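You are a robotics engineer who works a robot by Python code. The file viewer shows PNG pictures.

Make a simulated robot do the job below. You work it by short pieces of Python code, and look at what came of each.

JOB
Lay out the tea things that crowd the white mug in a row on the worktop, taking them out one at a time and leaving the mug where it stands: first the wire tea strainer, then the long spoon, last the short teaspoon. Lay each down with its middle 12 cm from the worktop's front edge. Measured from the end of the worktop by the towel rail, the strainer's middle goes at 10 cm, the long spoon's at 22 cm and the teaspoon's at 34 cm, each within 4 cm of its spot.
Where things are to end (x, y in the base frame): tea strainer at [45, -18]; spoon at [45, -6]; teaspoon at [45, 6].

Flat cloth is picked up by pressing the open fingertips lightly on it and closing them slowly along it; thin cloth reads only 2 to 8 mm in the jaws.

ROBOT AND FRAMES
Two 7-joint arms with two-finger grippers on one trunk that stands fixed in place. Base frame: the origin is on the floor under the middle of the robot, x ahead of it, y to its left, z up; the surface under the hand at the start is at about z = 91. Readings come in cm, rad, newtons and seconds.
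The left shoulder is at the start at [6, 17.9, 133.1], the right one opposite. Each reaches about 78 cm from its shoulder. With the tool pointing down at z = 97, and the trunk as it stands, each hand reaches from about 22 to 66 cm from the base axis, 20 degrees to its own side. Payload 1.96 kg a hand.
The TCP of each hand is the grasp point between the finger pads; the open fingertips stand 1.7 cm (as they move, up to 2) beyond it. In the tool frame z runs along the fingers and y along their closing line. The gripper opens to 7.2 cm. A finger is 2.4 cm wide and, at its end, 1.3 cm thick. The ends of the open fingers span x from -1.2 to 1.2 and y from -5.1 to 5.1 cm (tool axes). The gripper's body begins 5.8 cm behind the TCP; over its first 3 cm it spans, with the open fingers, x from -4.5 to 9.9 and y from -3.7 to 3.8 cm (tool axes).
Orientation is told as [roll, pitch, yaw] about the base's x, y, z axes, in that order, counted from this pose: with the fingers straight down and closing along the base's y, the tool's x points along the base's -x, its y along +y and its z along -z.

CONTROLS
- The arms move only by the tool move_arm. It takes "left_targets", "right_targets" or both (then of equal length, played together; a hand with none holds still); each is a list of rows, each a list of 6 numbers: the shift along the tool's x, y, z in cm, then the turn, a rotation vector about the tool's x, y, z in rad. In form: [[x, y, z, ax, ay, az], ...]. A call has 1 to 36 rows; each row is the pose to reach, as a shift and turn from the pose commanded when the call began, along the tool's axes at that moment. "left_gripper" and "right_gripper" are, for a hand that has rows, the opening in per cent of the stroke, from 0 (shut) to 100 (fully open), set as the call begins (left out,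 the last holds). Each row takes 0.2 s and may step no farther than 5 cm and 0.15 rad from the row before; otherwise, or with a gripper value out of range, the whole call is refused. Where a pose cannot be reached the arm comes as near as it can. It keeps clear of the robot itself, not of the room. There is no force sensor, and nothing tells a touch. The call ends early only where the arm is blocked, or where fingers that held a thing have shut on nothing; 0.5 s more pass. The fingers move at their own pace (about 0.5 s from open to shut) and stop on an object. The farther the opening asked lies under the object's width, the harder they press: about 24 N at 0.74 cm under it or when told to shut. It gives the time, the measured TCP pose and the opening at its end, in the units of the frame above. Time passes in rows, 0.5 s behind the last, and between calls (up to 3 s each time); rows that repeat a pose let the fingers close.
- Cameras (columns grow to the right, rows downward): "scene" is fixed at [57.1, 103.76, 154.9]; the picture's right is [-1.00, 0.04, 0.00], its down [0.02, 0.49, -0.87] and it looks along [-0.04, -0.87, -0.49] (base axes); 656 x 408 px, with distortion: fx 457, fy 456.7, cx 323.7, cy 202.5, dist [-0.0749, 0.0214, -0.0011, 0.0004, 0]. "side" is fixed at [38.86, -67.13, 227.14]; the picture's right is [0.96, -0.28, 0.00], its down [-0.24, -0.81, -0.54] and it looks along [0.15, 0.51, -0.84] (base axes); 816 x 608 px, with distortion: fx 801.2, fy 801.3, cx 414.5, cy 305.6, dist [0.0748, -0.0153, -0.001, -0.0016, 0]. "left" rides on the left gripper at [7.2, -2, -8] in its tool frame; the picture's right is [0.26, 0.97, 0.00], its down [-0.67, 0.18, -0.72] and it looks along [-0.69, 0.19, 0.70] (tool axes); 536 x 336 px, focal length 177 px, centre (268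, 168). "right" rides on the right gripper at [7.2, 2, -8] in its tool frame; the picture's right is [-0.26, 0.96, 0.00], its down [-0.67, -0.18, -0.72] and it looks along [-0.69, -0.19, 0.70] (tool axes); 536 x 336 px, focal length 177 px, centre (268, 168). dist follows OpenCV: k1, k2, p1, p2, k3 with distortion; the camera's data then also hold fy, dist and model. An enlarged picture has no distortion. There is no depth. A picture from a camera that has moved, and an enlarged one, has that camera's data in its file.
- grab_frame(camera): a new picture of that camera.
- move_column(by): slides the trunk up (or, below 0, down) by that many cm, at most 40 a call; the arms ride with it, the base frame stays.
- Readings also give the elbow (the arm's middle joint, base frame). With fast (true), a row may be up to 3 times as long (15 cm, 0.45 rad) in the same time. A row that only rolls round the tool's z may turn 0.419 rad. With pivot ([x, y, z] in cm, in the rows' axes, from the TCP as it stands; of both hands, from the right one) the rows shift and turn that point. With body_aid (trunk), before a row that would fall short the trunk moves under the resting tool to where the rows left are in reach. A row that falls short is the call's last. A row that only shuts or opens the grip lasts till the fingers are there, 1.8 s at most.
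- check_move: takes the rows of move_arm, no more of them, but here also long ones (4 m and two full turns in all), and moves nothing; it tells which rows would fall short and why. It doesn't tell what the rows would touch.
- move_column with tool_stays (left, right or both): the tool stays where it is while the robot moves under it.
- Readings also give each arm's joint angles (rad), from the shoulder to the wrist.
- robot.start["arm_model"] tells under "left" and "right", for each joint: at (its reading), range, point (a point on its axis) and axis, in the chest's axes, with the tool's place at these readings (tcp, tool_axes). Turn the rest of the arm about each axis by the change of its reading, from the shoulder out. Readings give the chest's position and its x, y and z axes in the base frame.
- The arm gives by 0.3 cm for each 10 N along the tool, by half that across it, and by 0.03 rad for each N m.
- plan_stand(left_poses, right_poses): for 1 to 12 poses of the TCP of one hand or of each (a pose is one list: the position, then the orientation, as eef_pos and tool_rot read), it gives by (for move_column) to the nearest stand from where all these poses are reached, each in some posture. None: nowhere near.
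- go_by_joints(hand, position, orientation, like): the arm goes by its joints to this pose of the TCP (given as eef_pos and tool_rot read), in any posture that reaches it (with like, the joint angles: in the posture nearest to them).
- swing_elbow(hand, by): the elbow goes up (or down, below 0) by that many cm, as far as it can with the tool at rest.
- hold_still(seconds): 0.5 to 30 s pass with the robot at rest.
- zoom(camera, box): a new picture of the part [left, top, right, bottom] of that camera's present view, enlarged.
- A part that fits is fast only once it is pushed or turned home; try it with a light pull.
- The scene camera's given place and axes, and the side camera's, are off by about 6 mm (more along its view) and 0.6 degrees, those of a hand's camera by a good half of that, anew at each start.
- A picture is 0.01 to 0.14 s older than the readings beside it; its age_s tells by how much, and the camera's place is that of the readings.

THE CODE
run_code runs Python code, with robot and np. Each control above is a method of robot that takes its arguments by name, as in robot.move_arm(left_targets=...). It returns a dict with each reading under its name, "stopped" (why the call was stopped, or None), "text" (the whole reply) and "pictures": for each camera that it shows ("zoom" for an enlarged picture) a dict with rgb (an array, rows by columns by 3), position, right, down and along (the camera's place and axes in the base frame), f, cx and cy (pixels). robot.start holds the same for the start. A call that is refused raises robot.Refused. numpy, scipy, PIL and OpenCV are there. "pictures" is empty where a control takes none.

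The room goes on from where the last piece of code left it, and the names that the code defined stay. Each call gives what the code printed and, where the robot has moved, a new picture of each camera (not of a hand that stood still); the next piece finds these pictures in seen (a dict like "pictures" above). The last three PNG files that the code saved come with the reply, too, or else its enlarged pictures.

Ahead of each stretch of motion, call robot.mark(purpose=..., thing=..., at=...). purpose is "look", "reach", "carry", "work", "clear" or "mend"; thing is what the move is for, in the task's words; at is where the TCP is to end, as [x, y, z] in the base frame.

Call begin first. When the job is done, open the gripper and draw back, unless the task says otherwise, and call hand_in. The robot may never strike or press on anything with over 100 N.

Request:
begin()

```text
The code runs in /workdir/runs/start0.
t: 0.0
left_eef_pos: [45.35, 32.58, 138.24]
left_tool_rot: [-0.001, -0.001, 0.002]
left_gripper_width: 7.23
left_joint angles: [1.257, 1.094, 1.857, 1.454, 2.033, -1.876, -2.801]
left_elbow: [16.45, 39.32, 146.6]
right_eef_pos: [33.34, -7.29, 125.42]
right_tool_rot: [-0.002, 0.003, 0.001]
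right_gripper_width: 7.2
right_joint angles: [-0.356, -0.059, 0.01, 2.272, 0.0, 0.929, 0.367]
right_elbow: [7.62, -17.22, 160.54]
trunk travel left (down, up): [-87.6, 11.4]
chest position: [0.08, 0.06, 132.99]
chest axes: [[1.0, 0.0004, -0.0013], [-0.0004, 1.0, -0.001], [0.0013, 0.001, 1.0]]
at 0 s; pictures: scene, right, left, side
```

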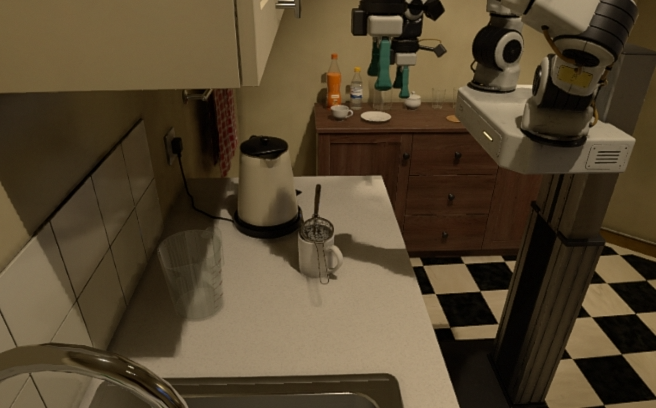

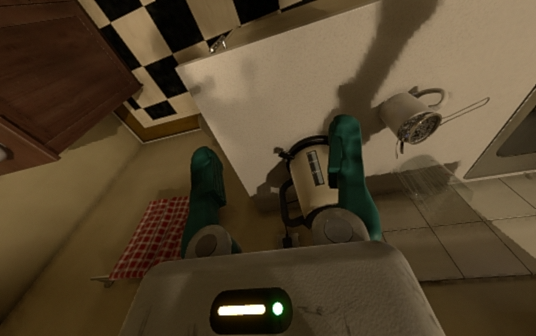

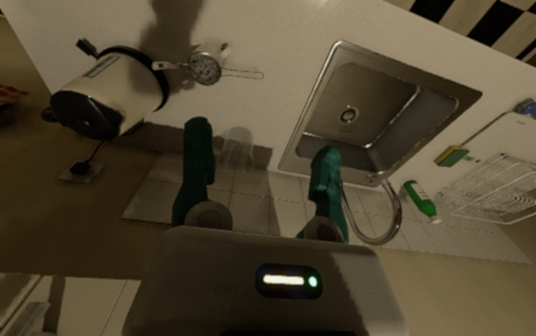

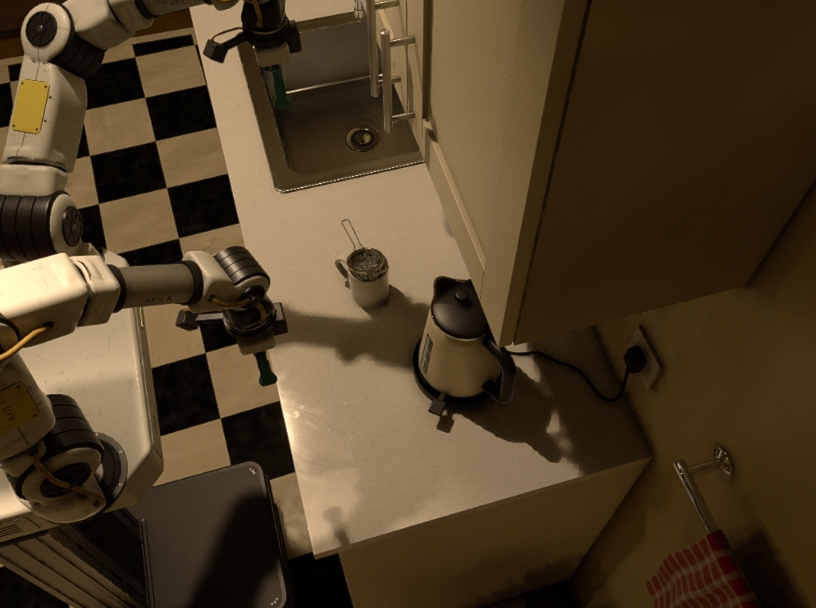

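```python
from PIL import Image
import cv2
print(robot.start.keys())
print(robot.start['arm_model'])
for k,p in robot.start['pictures'].items():
    print(k,{a:(b if a!='rgb' else b.shape) for a,b in p.items()})
z1=robot.zoom(camera='scene',box=[265,175,375,295])
z2=robot.zoom(camera='side',box=[310,205,420,320])
z3=robot.zoom(camera='left',box=[140,25,275,110])
```

```text
dict_keys(['stopped', 'text', 't', 'left_eef_pos', 'left_tool_rot', 'left_gripper_width', 'left_joint angles', 'left_elbow', 'right_eef_pos', 'right_tool_rot', 'right_gripper_width', 'right_joint angles', 'right_elbow', 'trunk travel left (down, up)', 'chest position', 'chest axes', 'pictures', 'arm_model'])
{'left': {'at': [1.25681, 1.09485, 1.85633, 1.45368, 2.03366, -1.8771, -2.80073], 'range': [[-2.25147, 2.25147], [-0.31416, 2.70526], [-2.56563, 2.56563], [0.03491, 2.56563], [-2.86234, 2.86234], [-2.00713, 0.95993], [-3.00197, 3.00197]], 'point': [[5.84, 17.73, -9.94], [5.83, 17.72, 0.06], [8.04, 24.57, 3.78], [16.24, 39.08, 13.33], [25.82, 38.97, 17.84], [44.95, 32.2, 24.3], [44.97, 32.21, 17.3]], 'axis': [[-0.0013, -0.001, 1.0], [-0.9511, 0.3089, -0.0009], [-0.274, -0.8449, -0.4594], [0.4048, 0.332, -0.852], [-0.8984, 0.3177, -0.3031], [-0.333, -0.9429, -0.0015], [-0.002, -0.0008, 1.0]], 'slides': [False, False, False, False, False, False, False], 'tcp': [44.99, 32.22, 5.5], 'tool_axes': [[-1.0, -0.0015, -0.002], [-0.0015, 1.0, 0.0008], [0.002, 0.0008, -1.0]]}, 'right': {'at': [-0.35675, -0.05899, 0.00995, 2.27207, 0.00035, 0.92834, 0.366], 'range': [[-2.25147, 2.25147], [-0.31416, 2.70526], [-2.56563, 2.56563], [0.03491, 2.56563], [-2.86234, 2.86234], [-2.00713, 0.95993], [-3.00197, 3.00197]], 'point': [[5.84, -17.98, -9.97], [5.83, -17.99, 0.03], [5.37, -18.16, 8.11], [7.52, -17.33, 27.18],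 [16.95, -13.71, 23.96], [32.88, -7.59, 11.24], [32.89, -7.59, 4.24]], 'axis': [[0.0013, 0.001, -1.0], [-0.3493, 0.937, 0.0005], [-0.0565, -0.0216, 0.9982], [-0.3586, 0.9335, -0.0001], [0.7484, 0.2874, -0.5977], [-0.3583, 0.9336, 0.0002], [0.0017, 0.0008, -1.0]], 'slides': [False, False, False, False, False, False, False], 'tcp': [32.91, -7.58, -7.56], 'tool_axes': [[-1.0, -0.0005, -0.0017], [-0.0005, 1.0, 0.0008], [0.0017, 0.0008, -1.0]]}}
scene {'position': array([ 57.1 , 103.76, 154.9 ]), 'right': array([-0.9991,  0.0427,  0.    ]), 'down': array([ 0.021 ,  0.4912, -0.8708]), 'along': array([-0.0372, -0.87  , -0.4916]), 'f': 457.0, 'cx': 323.7, 'cy': 202.5, 'fy': 456.7, 'dist': array([-0.0749,  0.0214, -0.0011,  0.0004,  0.    ]), 'model': 'radial', 'age_s': 0.045, 'rgb': (408, 656, 3)}
right {'position': array([ 26.  ,  -5.34, 133.44]), 'right': array([ 0.2609,  0.9654, -0.0014]), 'down': array([ 0.6753, -0.1814,  0.7149]), 'along': array([ 0.6898, -0.1875, -0.6993]), 'f': 176.9, 'cx': 268.0, 'cy': 168.0, 'age_s': 0.039, 'rgb': (336, 536, 3)}
left {'position': array([ 38.  ,  30.61, 146.38]), 'right': array([-0.2627,  0.9649, -0.0018]), 'down': array([0.6747, 0.185 , 0.7145]), 'along': array([ 0.6898,  0.1864, -0.6996]), 'f': 176.9, 'cx': 268.0, 'cy': 168.0, 'age_s': 0.04, 'rgb': (336, 536, 3)}
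side {'position': array([ 38.86, -67.13, 227.14]), 'right': array([ 0.9604, -0.2785,  0.    ]), 'down': array([-0.2353, -0.8114, -0.535 ]), 'along': array([ 0.149 ,  0.5138, -0.8449]), 'f': 801.2, 'cx': 414.5, 'cy': 305.6, 'fy': 801.3, 'dist': array([ 0.0748, -0.0153, -0.001 , -0.0016,  0.    ]), 'model': 'radial', 'age_s': 0.047, 'rgb': (608, 816, 3)}
at 0 s; pictures: 002_zoom.png, 003_zoom.png, 004_zoom.png
```

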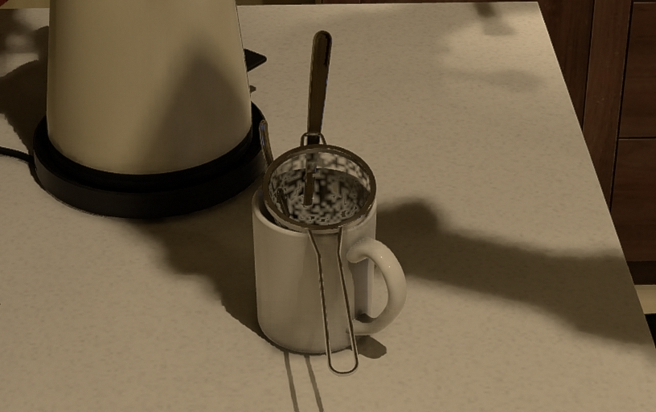

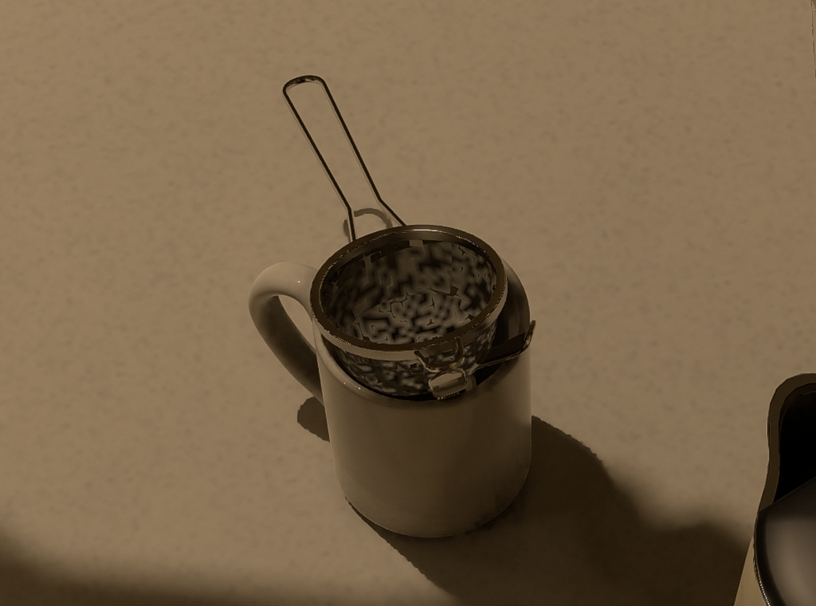

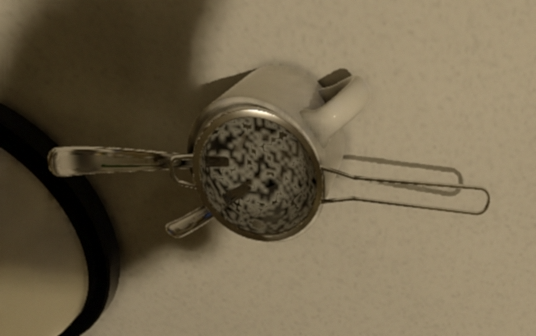

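```python
from scipy.spatial.transform import Rotation as Rot
def ray(p,u,v):
    fy=p.get('fy',p['f'])
    if 'dist' in p and p['dist'] is not None and np.any(p['dist']):
        K=np.array([[p['f'],0,p['cx']],[0,fy,p['cy']],[0,0,1]])
        x,y=cv2.undistortPoints(np.array([[[u,v]]],float),K,np.array(p['dist'],float))[0,0]
    else:
        x,y=(u-p['cx'])/p['f'],(v-p['cy'])/fy
    d=x*np.array(p['right'])+y*np.array(p['down'])+np.array(p['along'])
    return np.array(p['position'],float),d/np.linalg.norm(d)
def proj(p,P):
    P=np.atleast_2d(np.array(P,float))-p['position']
    c=np.stack([P@p['right'],P@p['down'],P@p['along']],1)
    fy=p.get('fy',p['f'])
    K=np.array([[p['f'],0,p['cx']],[0,fy,p['cy']],[0,0,1]])
    dist=np.array(p['dist'],float) if p.get('dist') is not None else np.zeros(5)
    return cv2.projectPoints(c,np.zeros(3),np.zeros(3),K,dist)[0][:,0]
def tri(*obs):
    A=np.zeros((3,3));b=np.zeros(3);rs=[]
    for p,u,v in obs:
        o,d=ray(p,u,v);M=np.eye(3)-np.outer(d,d);A+=M;b+=M@o;rs.append((o,M))
    X=np.linalg.solve(A,b)
    return X.round(2),[round(float(np.linalg.norm(M@(X-o))),2) for o,M in rs]
def onz(p,u,v,z):
    o,d=ray(p,u,v);return (o+d*(z-o[2])/d[2]).round(2)
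def Z(cam,box):
    return robot.zoom(camera=cam,box=box)['pictures']['zoom']
def save(p,name,gamma=0.6,s=1.5):
    a=p['rgb'] if isinstance(p,dict) else p
    a=(255*(a/255.)**gamma).astype(np.uint8)
    if s!=1: a=cv2.resize(a,None,fx=s,fy=s,interpolation=cv2.INTER_CUBIC)
    Image.fromarray(a).save(name)
zs=z1['pictures']['zoom'];zd=z2['pictures']['zoom'];zl=z3['pictures']['zoom']
zr=Z('right',[370,80,500,162])
print({a:(b if a!='rgb' else b.shape) for a,b in zs.items()})
save(zr,'a.png',s=2);save(zl,'b.png',s=2);save(zs,'c.png',s=2)
```

```text
{'position': array([ 57.1 , 103.76, 154.9 ]), 'right': array([-0.9991,  0.0427,  0.    ]), 'down': array([ 0.021 ,  0.4912, -0.8708]), 'along': array([-0.0372, -0.87  , -0.4916]), 'f': 1559.8, 'cx': 340.6, 'cy': 93.9, 'age_s': 0.045, 'rgb': (412, 656, 3)}
at 0 s; pictures: a.png, b.png, c.png
```

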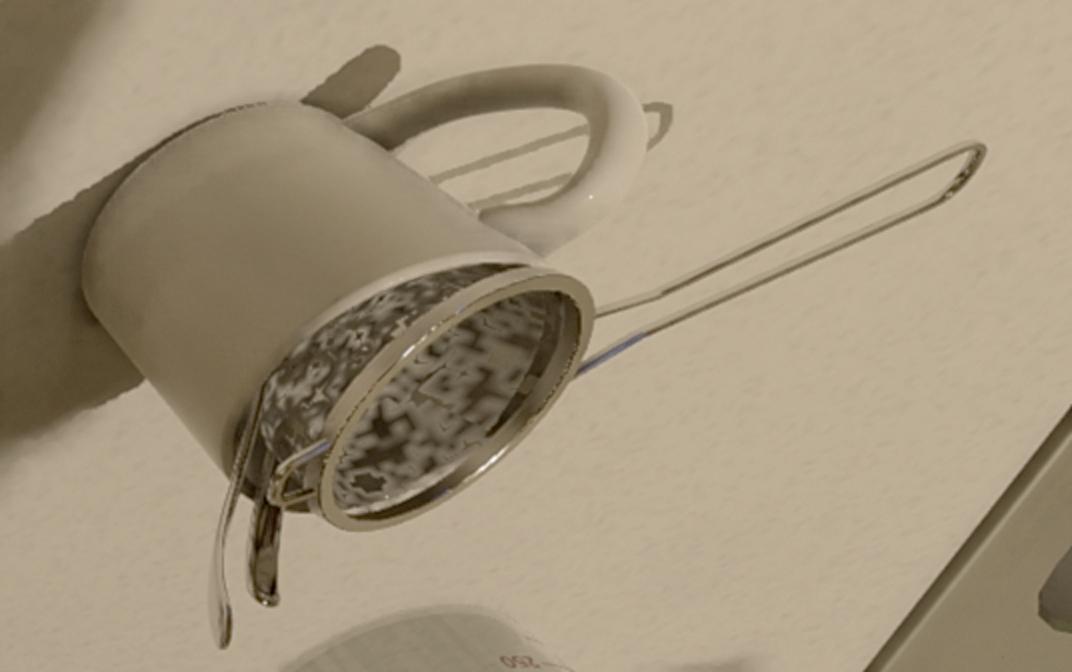

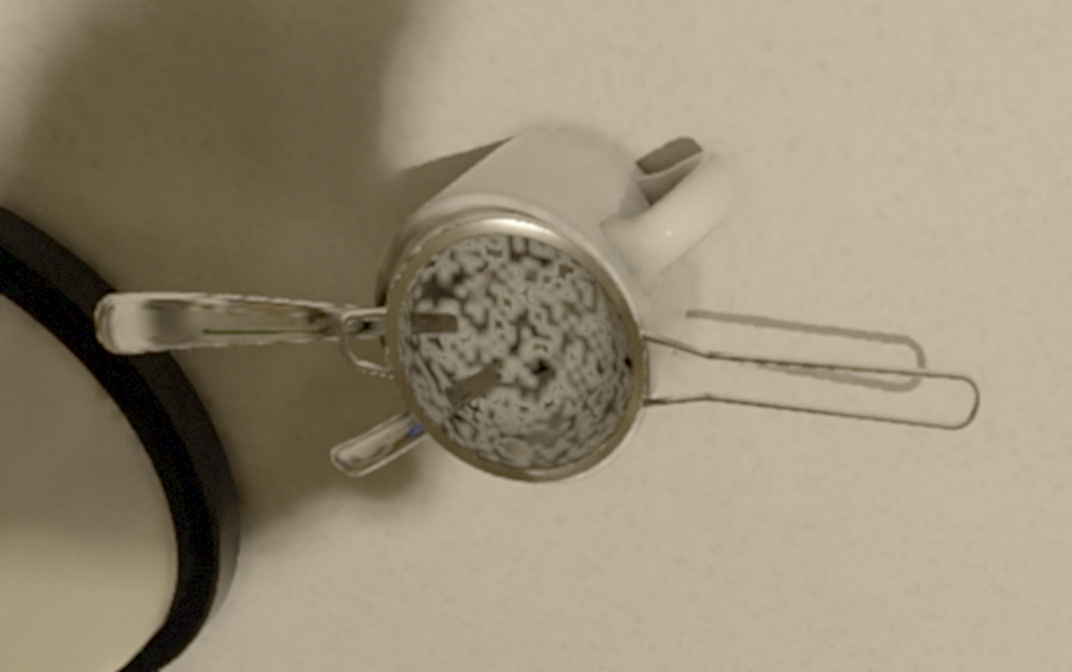

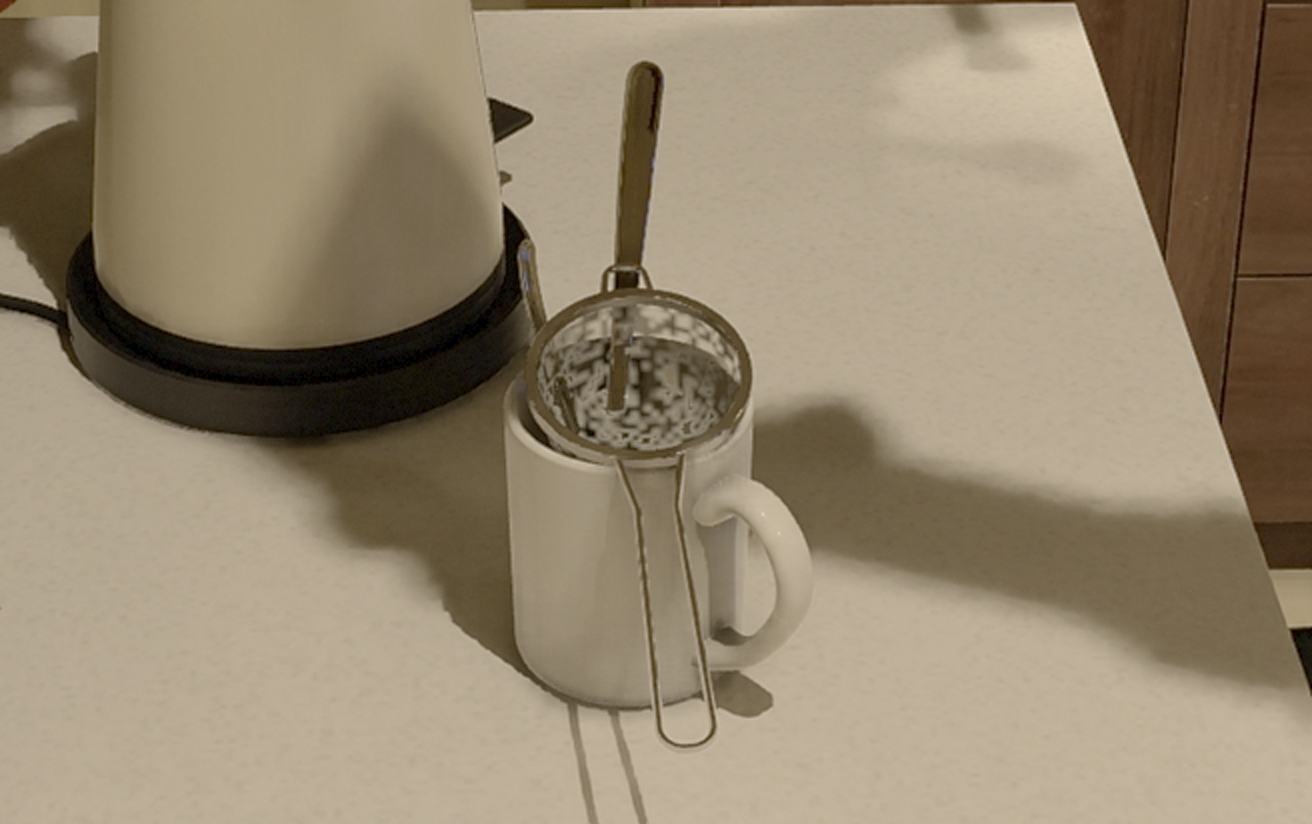

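```python
F={
'tip':dict(r=(968,175),l=(977,403),s=(688,747),d=(303,78)),
'kinkA':dict(r=(660,295),l=(708,355),s=(680,503),d=(351,210)),
'kinkB':dict(r=(645,335),l=(706,398),s=(638,508),d=(382,201)),
'junA':dict(r=(597,314),l=(645,337),s=(683,456)),
'junB':dict(l=(645,403),s=(616,459),d=(404,224)),
'spoon':dict(r=(222,647),l=(98,322),s=(646,63),d=(447,390)),
'tea':dict(r=(268,604),l=(337,462),s=(526,240),d=(532,325)),
'tab':dict(r=(273,485),l=(343,340),s=(626,267)),
}
C=dict(r=(zr,2),l=(zl,2),s=(zs,2),d=(zd,1))
for n,f in F.items():
    print(n,tri(*[(C[k][0],u/C[k][1],v/C[k][1]) for k,(u,v) in f.items()]), 'rl',tri(*[(C[k][0],u/C[k][1],v/C[k][1]) for k,(u,v) in f.items() if k in 'rl']) if 'r' in f else '')
S=robot.start['pictures']
print('corner',tri((S['scene'],382,176),(S['side'],314,555),(S['right'],177,67)))
print(onz(S['side'],314,555,91),onz(S['side'],652,457,91),onz(S['side'],200,50,91),onz(S['scene'],458,407,91))
zd2=Z('side',[345,240,395,290]);save(zd2,'a.png',s=1.2)
zd3=Z('side',[260,260,560,570]);save(zd3,'b.png',s=1.2)
zs2=Z('scene',[140,100,440,330]);save(zs2,'c.png',s=1.5)
```

```text
tip (array([53.8 , 34.32, 97.93]), [0.11, 0.81, 0.45, 0.78]) rl (array([53.39, 33.51, 98.52]), [0.06, 0.06])
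kinkA (array([ 53.7 ,  25.96, 100.43]), [0.14, 0.7, 0.42, 0.64]) rl (array([ 53.35,  25.38, 100.88]), [0.16, 0.16])
kinkB (array([ 54.94,  26.08, 100.39]), [0.13, 0.75, 0.45, 0.63]) rl (array([ 54.52,  25.47, 100.92]), [0.18, 0.18])
junA (array([ 53.55,  23.9 , 100.62]), [0.36, 0.47, 0.32]) rl (array([ 53.15,  23.63, 101.39]), [0.19, 0.19])
junB (array([ 55.45,  24.38, 101.08]), [0.76, 0.53, 0.59]) rl 
spoon (array([ 54.22,  12.25, 108.49]), [0.26, 0.47, 0.5, 0.24]) rl (array([ 53.9 ,  12.01, 109.05]), [0.05, 0.05])
tea (array([ 58.18,  16.39, 104.27]), [0.15, 0.73, 0.53, 0.67]) rl (array([ 57.71,  15.88, 104.71]), [0.1, 0.1])
tab (array([ 55.13,  16.01, 102.78]), [0.29, 0.45, 0.34]) rl (array([ 54.76,  15.86, 103.47]), [0.16, 0.16])
corner (array([ 32.79, -27.23,  90.59]), [0.33, 0.42, 0.57])
[ 33.06 -27.    91.  ] [ 94.68 -26.87  91.  ] [ 32.74 102.38  91.  ] [33.6  58.38 91.  ]
at 0 s; pictures: a.png, b.png, c.png
```

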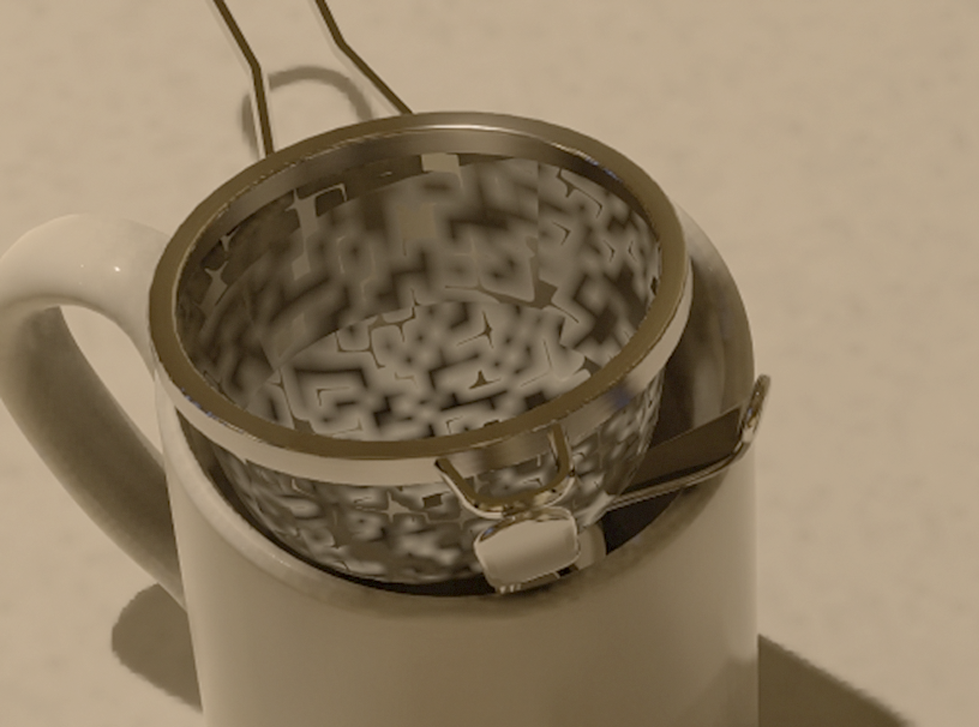

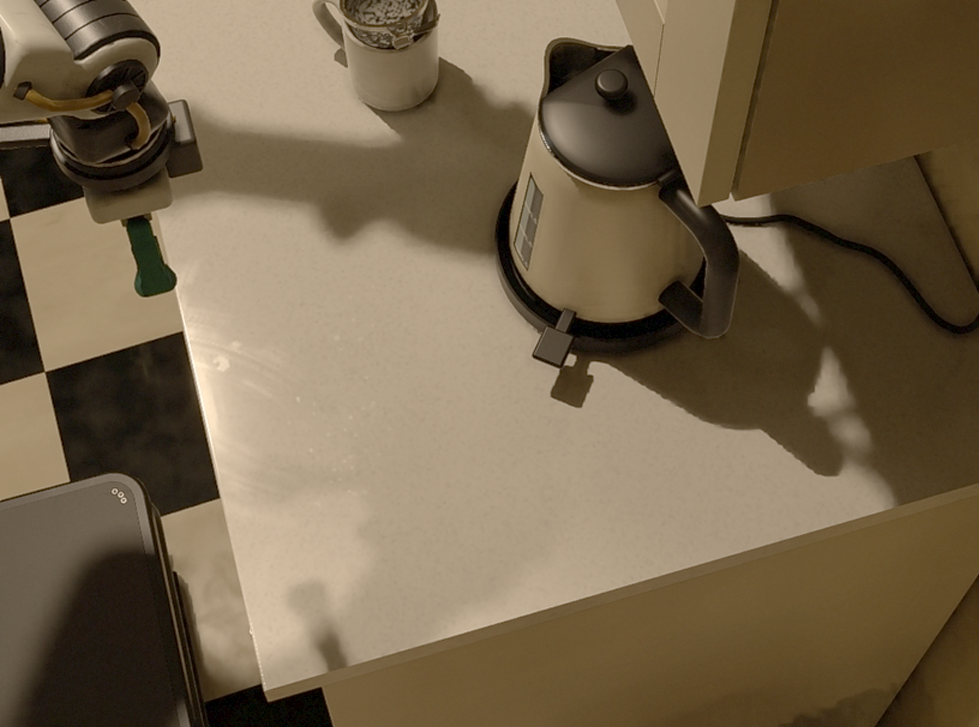

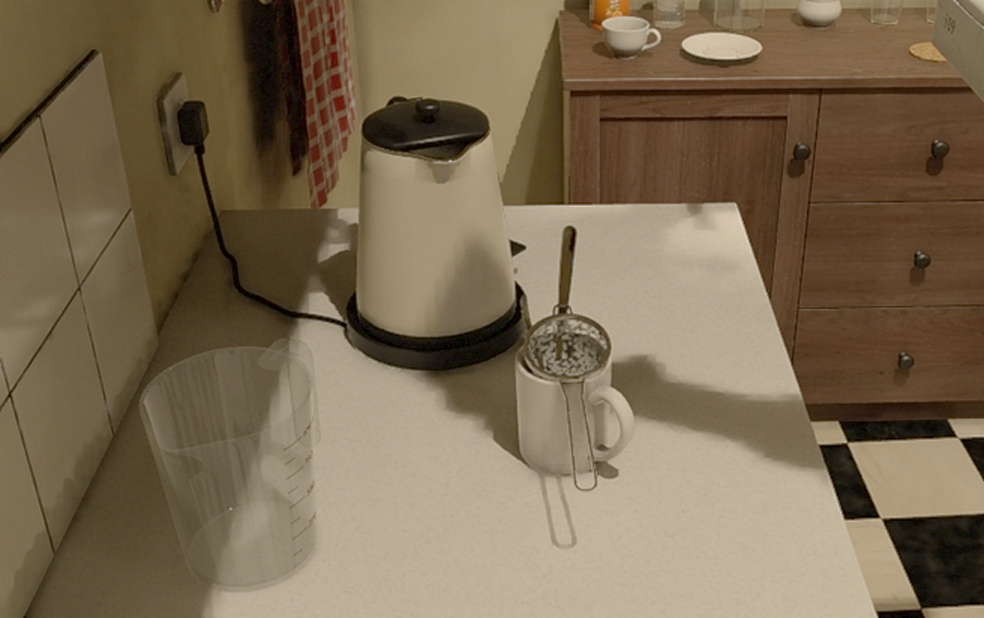

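```python
from scipy.optimize import least_squares
R0=np.diag([-1.,1,-1])
def RM(rpy): return Rot.from_euler('xyz',rpy).as_matrix()@R0
def RPY(R): return Rot.from_matrix(R@R0.T).as_euler('xyz')
def corr(p,e):
    B=np.stack([p['right'],p['down'],p['along']],1)
    B2=B@Rot.from_rotvec(e[3:]).as_matrix()
    q=dict(p);q['position']=np.array(p['position'])+B@e[:3];q['right'],q['down'],q['along']=B2.T
    return q
OBS=[]
for n,f in F.items():
    for k,(u,v) in f.items(): OBS.append((n,k,C[k][0],u/C[k][1],v/C[k][1],0.12))
OBS+=[('corner','s',zs,1075/2,4/2,0.12),('corner','d',zd3,265/1.2,690/1.2,0.15),('corner','r',S['right'],177,67,0.3)]
def BA(OBS,prior={}):
    names=sorted({o[0] for o in OBS});cams='sdlr'
    X0=[tri(*[(o[2],o[3],o[4]) for o in OBS if o[0]==n])[0] for n in names]
    def res(x):
        E={c:x[6*i:6*i+6] for i,c in enumerate(cams)};X=x[24:].reshape(-1,3);r=[]
        for c in cams:
            k=1 if c in 'sd' else 0.55
            r+=list(E[c][:3]/(k*np.array([.4,.4,.7])))+list(E[c][3:]/(k*0.007))
        for n,c,p,u,v,s in OBS:
            o,d=ray(corr(p,E[c]),u,v);w=X[names.index(n)]-o
            r+=list((w-d*(w@d))/s)
        for n,(v,s) in prior.items(): r+=list((X[names.index(n)]-v)/np.array(s))
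        return np.array(r)
    so=least_squares(res,np.r_[np.zeros(24),np.ravel(X0)],loss='soft_l1',f_scale=2)
    return {c:so.x[6*i:6*i+6] for i,c in enumerate(cams)},dict(zip(names,so.x[24:].reshape(-1,3).round(2))),so.cost
E,X,c=BA(OBS,{'corner':([33,-28,91],[.4,.4,.35])});print(c);print({k:v.round(3) for k,v in E.items()});print(X)
sd=corr(S['side'],E['d'])
o,d=ray(sd,760,285);Pw=o+d*(94.5-o[0])/d[0];print('cab wall',Pw,onz(sd,497,345,Pw[2]),onz(sd,428,163,Pw[2]))
q=corr(zd3,E['d']);print('kettle base',[onz(q,u/1.2,v/1.2,92.5) for u,v in[(495,245),(510,295),(503,205),(600,343)]])
print('lever',tri((q,532/1.2,355/1.2),(corr(zs,E['s']),533/2,117/2)))
def ori(yaw,tilt):
    # tilt>0: fingers point away from the camera side
    return (Rot.from_euler('z',yaw,degrees=True)*Rot.from_euler('y',-tilt,degrees=True)).as_matrix()@R0
poses=[([53.8,28,100.8],ori(94,0)),([42,-18,93.5],ori(180,0)),([54,14,107],ori(90,-30)),([37.5,-6,93.5],ori(0,28)),([57,17,104],ori(126,-30)),([39,6,93.5],ori(0,30))]
print(poses[2][1][:,2],poses[3][1][:,2])
print(robot.plan_stand(left_poses=[list(p)+list(RPY(R)) for p,R in poses])['text'])
```

```text
13.196219350171795
{'s': array([ 0.109, -0.156,  0.323,  0.004, -0.   , -0.   ]), 'd': array([ 0.014, -0.104,  0.116, -0.008,  0.002,  0.004]), 'l': array([ 0.129,  0.099, -0.073, -0.001,  0.002,  0.001]), 'r': array([-0.16 , -0.009,  0.426, -0.   , -0.   ,  0.   ])}
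{'corner': array([ 32.89, -27.83,  90.93]), 'junA': array([ 53.52,  23.67, 100.8 ]), 'junB': array([ 55.48,  23.84, 100.87]), 'kinkA': array([ 53.73,  25.45, 100.29]), 'kinkB': array([ 54.97,  25.57, 100.25]), 'spoon': array([ 54.24,  11.74, 108.36]), 'tab': array([ 55.09,  15.79, 102.96]), 'tea': array([ 58.21,  15.87, 104.12]), 'tip': array([53.84, 33.81, 97.78])}
cab wall [ 94.5        -26.8640574  144.69668713] [ 61.11 -25.75 144.7 ] [ 61.56   3.57 144.7 ]
kettle base [array([58.47,  1.02, 92.5 ]), array([58.36, -3.59, 92.5 ]), array([60.13,  4.35, 92.5 ]), array([63.9 , -9.54, 92.5 ])]
lever (array([ 58.2 , -10.05,  94.89]), [0.03, 0.03])
[-1.11022302e-16 -5.00000000e-01 -8.66025404e-01] [ 0.46947156  0.         -0.88294759]
by: None
at 0 s; pictures: scene, side
```

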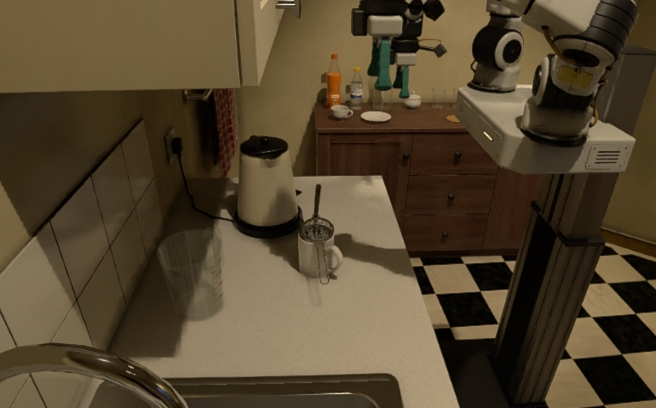

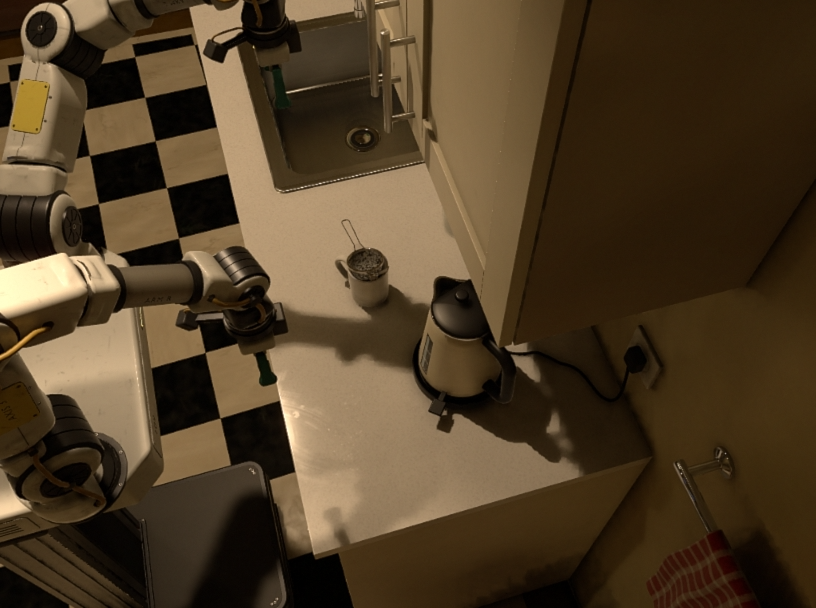

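```python
for p,R in poses:
    print(p,robot.plan_stand(left_poses=[list(p)+list(RPY(R))])['text'].split('\n')[0])
AM=robot.start['arm_model']
def fk(h,q,cz=133.0):
    m=AM[h];R=np.eye(3);t=np.zeros(3);pts=[]
    for i in range(7):
        a=np.array(m['axis'][i]);p=np.array(m['point'][i]);pts.append(R@p+t)
        Ri=Rot.from_rotvec(a/np.linalg.norm(a)*(q[i]-m['at'][i])).as_matrix()
        t=R@(p-Ri@p)+t;R=R@Ri
    off=np.array([0.3,0.25,cz-0.1])
    return R@np.array(m['tcp'])+t+off,R@np.array(m['tool_axes']).T,np.array(pts)+off
def ik(h,p,R,q0,cz=133.0,w=0.05):
    rg=np.array(AM[h]['range']);q0=np.clip(q0,rg[:,0]+.021,rg[:,1]-.021)
    def f(q):
        a,B,_=fk(h,q,cz);return np.r_[a-p,30*Rot.from_matrix(B@R.T).as_rotvec(),w*(q-q0)]
    s=least_squares(f,q0,bounds=(rg[:,0]+.02,rg[:,1]-.02));return s.x,np.linalg.norm(s.fun[:6])
q0=np.array(robot.start['left_joint angles'])
P=np.array(AM['left']['point']);print(np.linalg.norm(P[3]-P[1]),np.linalg.norm(P[5]-P[3]))
for cz in (133,125,118,110):
    print(cz)
    for p,R in poses:
        q=q0.copy();q[6]+=np.arctan2(-R[1,0],-R[0,0])%(2*np.pi)
        q,e=ik('left',np.array(p),R,q,cz);pts=fk('left',q,cz)[2]
        print(p,round(e,2),q.round(2),'elbow',pts[3].round(),'d',np.linalg.norm(np.array(p)-18.8*R[:,2]-pts[1]).round(1))
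```

```text
[53.8, 28, 100.8] by: -10.0
[42, -18, 93.5] by: -40.0
[54, 14, 107] by: -10.0
[37.5, -6, 93.5] by: 0.0
[57, 17, 104] by: -10.0
[39, 6, 93.5] by: 0.0
27.215998971193393 31.495069455392542
133
[53.8, 28, 100.8] 0.0 [ 0.92  1.7   1.31  1.31  1.51 -1.28 -1.08] elbow [ 25.  37. 129.] d 50.5
[42, -18, 93.5] 0.0 [-0.23  1.9   1.36  0.97  1.41 -1.22  1.27] elbow [ 30.   9. 124.] d 54.8
[54, 14, 107] 0.0 [ 0.89  1.78  1.5   1.4   1.85 -1.23 -1.15] elbow [ 25.  36. 127.] d 49.1
[37.5, -6, 93.5] 0.0 [ 0.42  2.09  1.14  1.88  0.44 -1.43 -1.41] elbow [ 28.  24. 118.] d 40.1
[57, 17, 104] 0.0 [ 0.99  1.83  1.44  1.5   1.56 -0.95 -0.49] elbow [ 23.  38. 126.] d 47.5
[39, 6, 93.5] 0.0 [ 0.96  2.06  0.95  2.1   0.29 -1.3  -1.63] elbow [ 22.  35. 119.] d 35.1
125
[53.8, 28, 100.8] 0.0 [ 0.96  1.56  1.4   1.41  1.61 -1.4  -1.06] elbow [ 24.  38. 125.] d 49.0
[42, -18, 93.5] 0.0 [-0.14  1.74  1.39  1.18  1.48 -1.34  1.35] elbow [ 32.  11. 120.] d 52.4
[54, 14, 107] 0.0 [ 0.9   1.65  1.59  1.46  1.95 -1.32 -1.07] elbow [ 26.  37. 123.] d 48.2
[37.5, -6, 93.5] 0.0 [ 0.41  1.91  1.25  2.06  0.64 -1.55 -1.38] elbow [ 30.  25. 115.] d 36.1
[57, 17, 104] 0.0 [ 1.01  1.69  1.54  1.58  1.66 -1.05 -0.42] elbow [ 23.  39. 122.] d 46.1
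[39, 6, 93.5] 0.0 [ 0.94  1.9   1.11  2.3   0.49 -1.43 -1.61] elbow [ 23.  36. 115.] d 30.4
118
[53.8, 28, 100.8] 0.0 [ 0.97  1.44  1.49  1.42  1.71 -1.51 -1.06] elbow [ 24.  38. 121.] d 48.7
[42, -18, 93.5] 0.0 [-0.11  1.6   1.43  1.27  1.59 -1.43  1.38] elbow [ 33.  12. 117.] d 51.1
[54, 14, 107] 0.0 [ 0.89  1.53  1.68  1.44  2.05 -1.41 -1.03] elbow [ 26.  37. 120.] d 48.5
[37.5, -6, 93.5] 0.0 [ 0.4   1.73  1.38  2.16  0.86 -1.61 -1.35] elbow [ 32.  25. 113.] d 33.8
[57, 17, 104] 0.0 [ 1.01  1.57  1.64  1.59  1.77 -1.15 -0.39] elbow [ 23.  39. 118.] d 45.9
[39, 6, 93.5] 0.0 [ 0.92  1.74  1.3   2.41  0.73 -1.5  -1.59] elbow [ 25.  37. 112.] d 27.6
110
[53.8, 28, 100.8] 0.0 [ 0.96  1.32  1.58  1.37  1.82 -1.63 -1.09] elbow [ 24.  37. 117.] d 49.7
[42, -18, 93.5] 0.0 [-0.09  1.44  1.48  1.29  1.73 -1.52  1.37] elbow [ 32.  12. 113.] d 50.9
[54, 14, 107] 0.0 [ 0.85  1.39  1.78  1.35  2.15 -1.53 -1.  ] elbow [ 26.  36. 115.] d 50.0
[37.5, -6, 93.5] 0.0 [ 0.4   1.47  1.54  2.2   1.16 -1.6  -1.33] elbow [ 32.  25. 113.] d 32.9
[57, 17, 104] 0.0 [ 0.98  1.44  1.75  1.53  1.89 -1.26 -0.39] elbow [ 24.  38. 114.] d 47.0
[39, 6, 93.5] 0.0 [ 0.91  1.53  1.55  2.46  1.06 -1.52 -1.57] elbow [ 25.  37. 111.] d 26.3
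at 0 s; pictures: scene, side
```

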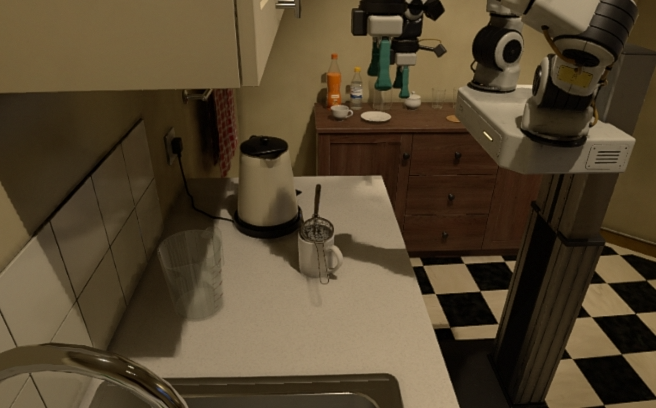

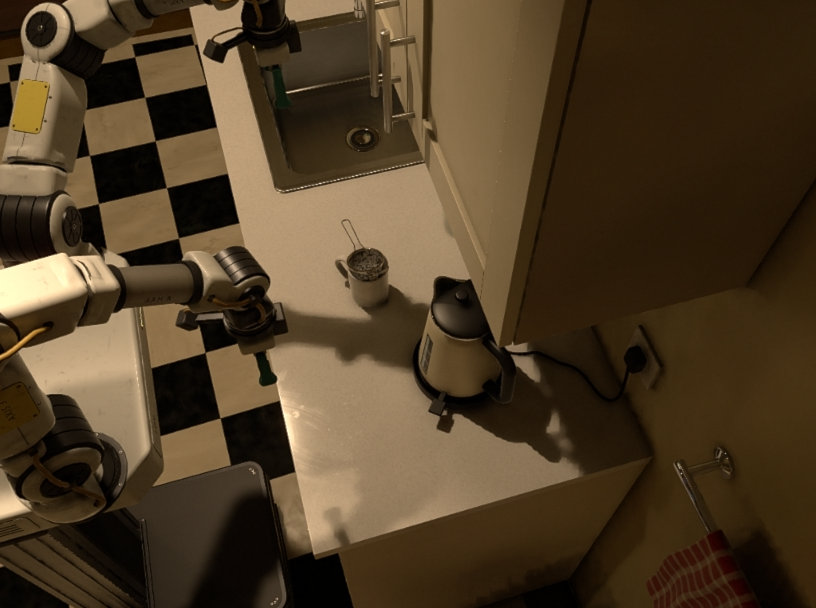

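```python
from scipy.spatial.transform import Slerp
CMD={'left':(np.array(robot.start['left_eef_pos']),RM([0,0,0])),'right':(np.array(robot.start['right_eef_pos']),RM([0,0,0]))}
def rows_of(h,ps):
    p0,Rc=CMD[h]
    return [list(map(float,np.r_[Rc.T@(np.array(p)-p0),Rot.from_matrix(Rc.T@R).as_rotvec()])) for p,R in ps]
def chk(L,Rr=None):
    kw={'left_targets':rows_of('left',L)}
    if Rr is not None: kw['right_targets']=rows_of('right',Rr+[Rr[-1]]*(len(L)-len(Rr)))
    print(robot.check_move(**kw)['text'])
park=([24,-42,125.4],ori(-60,0))
chk([([54,28,108],ori(94,0)),([54,28,100],ori(94,0)),([54,29,108],ori(94,0)),([41,22,108],ori(120,0)),([40,0,104],ori(150,0)),([42,-18,98],ori(179,0)),([42,-18,93.5],ori(179,0))],[park])
chk([([54,28,108],ori(94,0)),([54,14,107],ori(90,-30)),([54,11,119],ori(90,-30)),([42,0,112],ori(45,0)),([37.5,-6,98],ori(0,28)),([37.5,-6,93.5],ori(0,28)),([45,15,112],ori(60,0)),([57,17,104],ori(126,-30)),([57,17,116],ori(126,-30)),([45,10,112],ori(60,0)),([39,6,93.5],ori(0,30))],[park])
```

```text
every row is in reach
every row is in reach
at 0 s; pictures: scene, side
```

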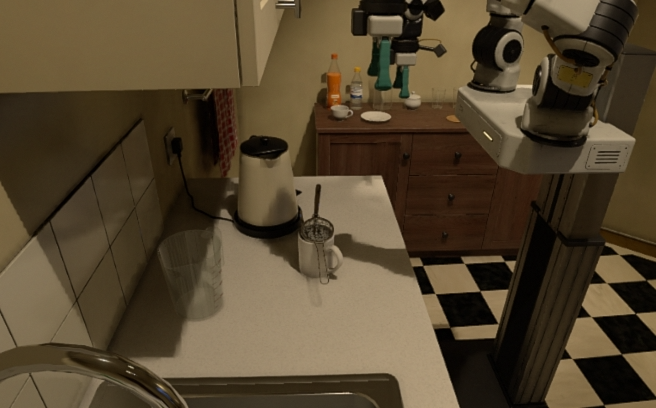

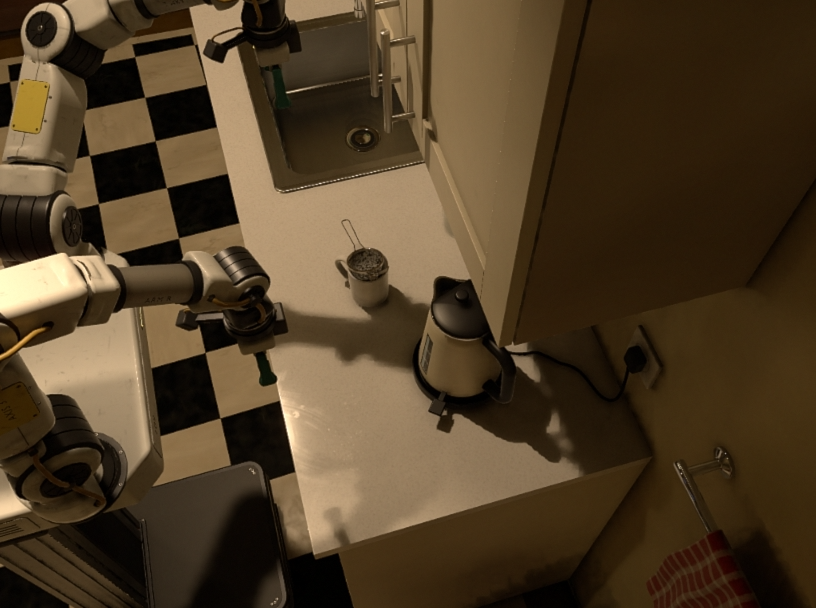

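```python
from scipy.interpolate import CubicSpline, PchipInterpolator
from scipy.spatial.transform import RotationSpline
def path(h,wps,v=3.6,w=0.135,n=None,ramp=0.18):
    P=np.array([CMD[h][0]]+[np.array(p,float) for p,R in wps]);Rs=Rot.from_matrix([CMD[h][1]]+[R for p,R in wps])
    d=np.maximum(np.linalg.norm(np.diff(P,axis=0),axis=1)/v,(Rs[:-1].inv()*Rs[1:]).magnitude()/w)+1e-6
    t=np.r_[0,np.cumsum(d)]
    sp=PchipInterpolator(t,P);sl=Slerp(t,Rs)
    tt=np.linspace(0,t[-1],400);PP=sp(tt);RR=sl(tt)
    c=np.r_[0,np.cumsum(np.maximum(np.linalg.norm(np.diff(PP,axis=0),axis=1)/v,(RR[:-1].inv()*RR[1:]).magnitude()/w)+1e-9)]
    if n is None: n=max(2,int(np.ceil(c[-1]/(1-ramp))))
    u=np.linspace(0,1,1001);vel=np.minimum(1,np.minimum(u,1-u)/ramp+0.05);s=np.cumsum(vel);s=(s-s[0])/(s[-1]-s[0])
    ts=np.clip(np.interp(np.interp(np.arange(1,n+1)/n,u,s)*c[-1],c,tt),0,t[-1])
    return [(sp(x),sl(x).as_matrix()) for x in ts]
def go(L,Rr=None,grip=None):
    kw={'left_targets':rows_of('left',L)}
    if Rr is not None: kw['right_targets']=rows_of('right',Rr)
    if grip is not None: kw['left_gripper']=grip
    r=robot.move_arm(**kw)
    CMD['left']=(np.array(L[-1][0],float),L[-1][1])
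    if Rr is not None: CMD['right']=(np.array(Rr[-1][0],float),Rr[-1][1])
    print('stopped',r['stopped'],'| cmd',CMD['left'][0].round(2),RPY(CMD['left'][1]).round(3));print(r['text'])
    return r
L=path('left',[([47.5,30.5,122],ori(50,0)),([54.1,28.4,106.5],ori(93.5,0))])
Rr=path('right',[([32,-22,125.4],ori(0,0)),([26,-36,125.4],ori(0,0))],n=len(L))
print(len(L));chk(L,Rr)
robot.mark(purpose='reach',thing='tea strainer',at=[54.1,28.4,100.2])
r=go(L,Rr,grip=48)
```

```text
15
every row is in reach
stopped None | cmd [ 54.1  28.4 106.5] [0.    0.    1.632]
t: 4.2
left_eef_pos: [54.08, 28.13, 106.79]
left_tool_rot: [0.001, -0.003, 1.631]
left_gripper_width: 3.47
left_joint angles: [0.878, 1.388, 1.131, 1.377, 1.85, -1.185, -1.107]
left_elbow: [25.49, 36.59, 136.51]
right_eef_pos: [25.83, -36.13, 125.49]
right_tool_rot: [-0.002, 0.003, 0.001]
right_gripper_width: 7.2
right_joint angles: [0.108, -0.175, -0.607, 2.349, -0.124, 0.939, -0.635]
right_elbow: [4.22, -19.5, 160.45]
left joints allow a turn about the tool's z of: [1.92, -4.538]
right joints allow a turn about the tool's z of: [3.665, -2.443]
trunk travel left (down, up): [-87.6, 11.4]
chest position: [0.32, 0.01, 133.02]
chest axes: [[1.0, 0.0, -0.0014], [0.0, 1.0, -0.0002], [0.0014, 0.0002, 1.0]]
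at 4 s; pictures: scene, right, left, side
```

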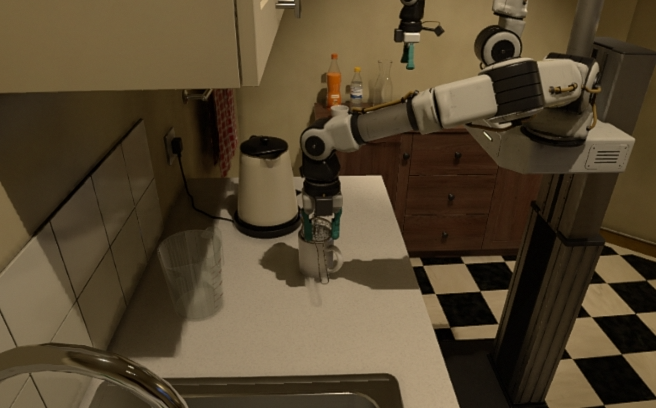

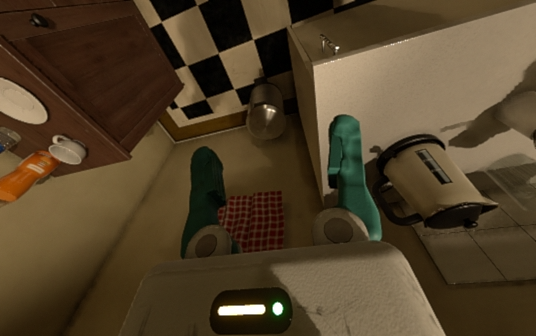

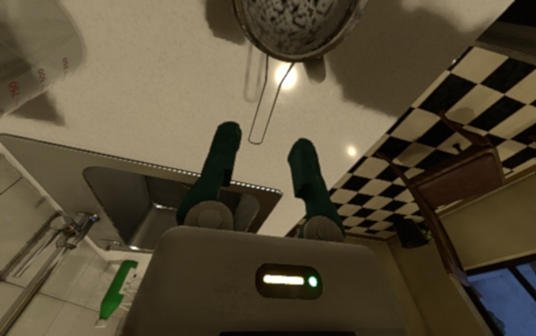

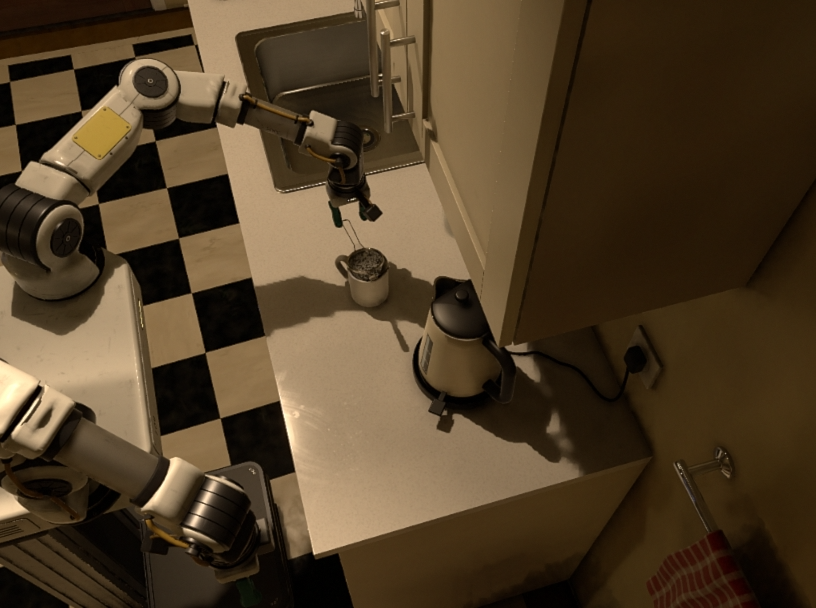

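```python
zl2=Z('left',[170,40,370,165]);zs3=Z('scene',[270,200,370,290])
def over(p,pts,name,s=2,e=None,gamma=0.6):
    a=(255*(p['rgb']/255.)**gamma).astype(np.uint8);a=cv2.resize(a,None,fx=s,fy=s,interpolation=cv2.INTER_CUBIC)
    q=p if e is None else corr(p,e)
    for u,v in proj(q,pts): cv2.circle(a,(int(round(u*s)),int(round(v*s))),3,(255,0,0),-1)
    Image.fromarray(a).save(name)
def fingers(r,zz=1.9):
    p=np.array(r['left_eef_pos']);R=RM(r['left_tool_rot']);w=r['left_gripper_width']/2
    return [p+R@np.array([x,y,z]) for y in(-w,w) for x,z in((0,0),(1.2,zz),(-1.2,zz))]
over(zl2,list(X.values())+fingers(r),'a.png',e=E['l']);over(zs3,list(X.values())+fingers(r),'b.png',e=E['s'])
zd4=Z('side',[305,185,415,295]);over(zd4,list(X.values())+fingers(r),'c.png',e=E['d'],s=1.5)
```

```text
at 4 s; pictures: a.png, b.png, c.png
```

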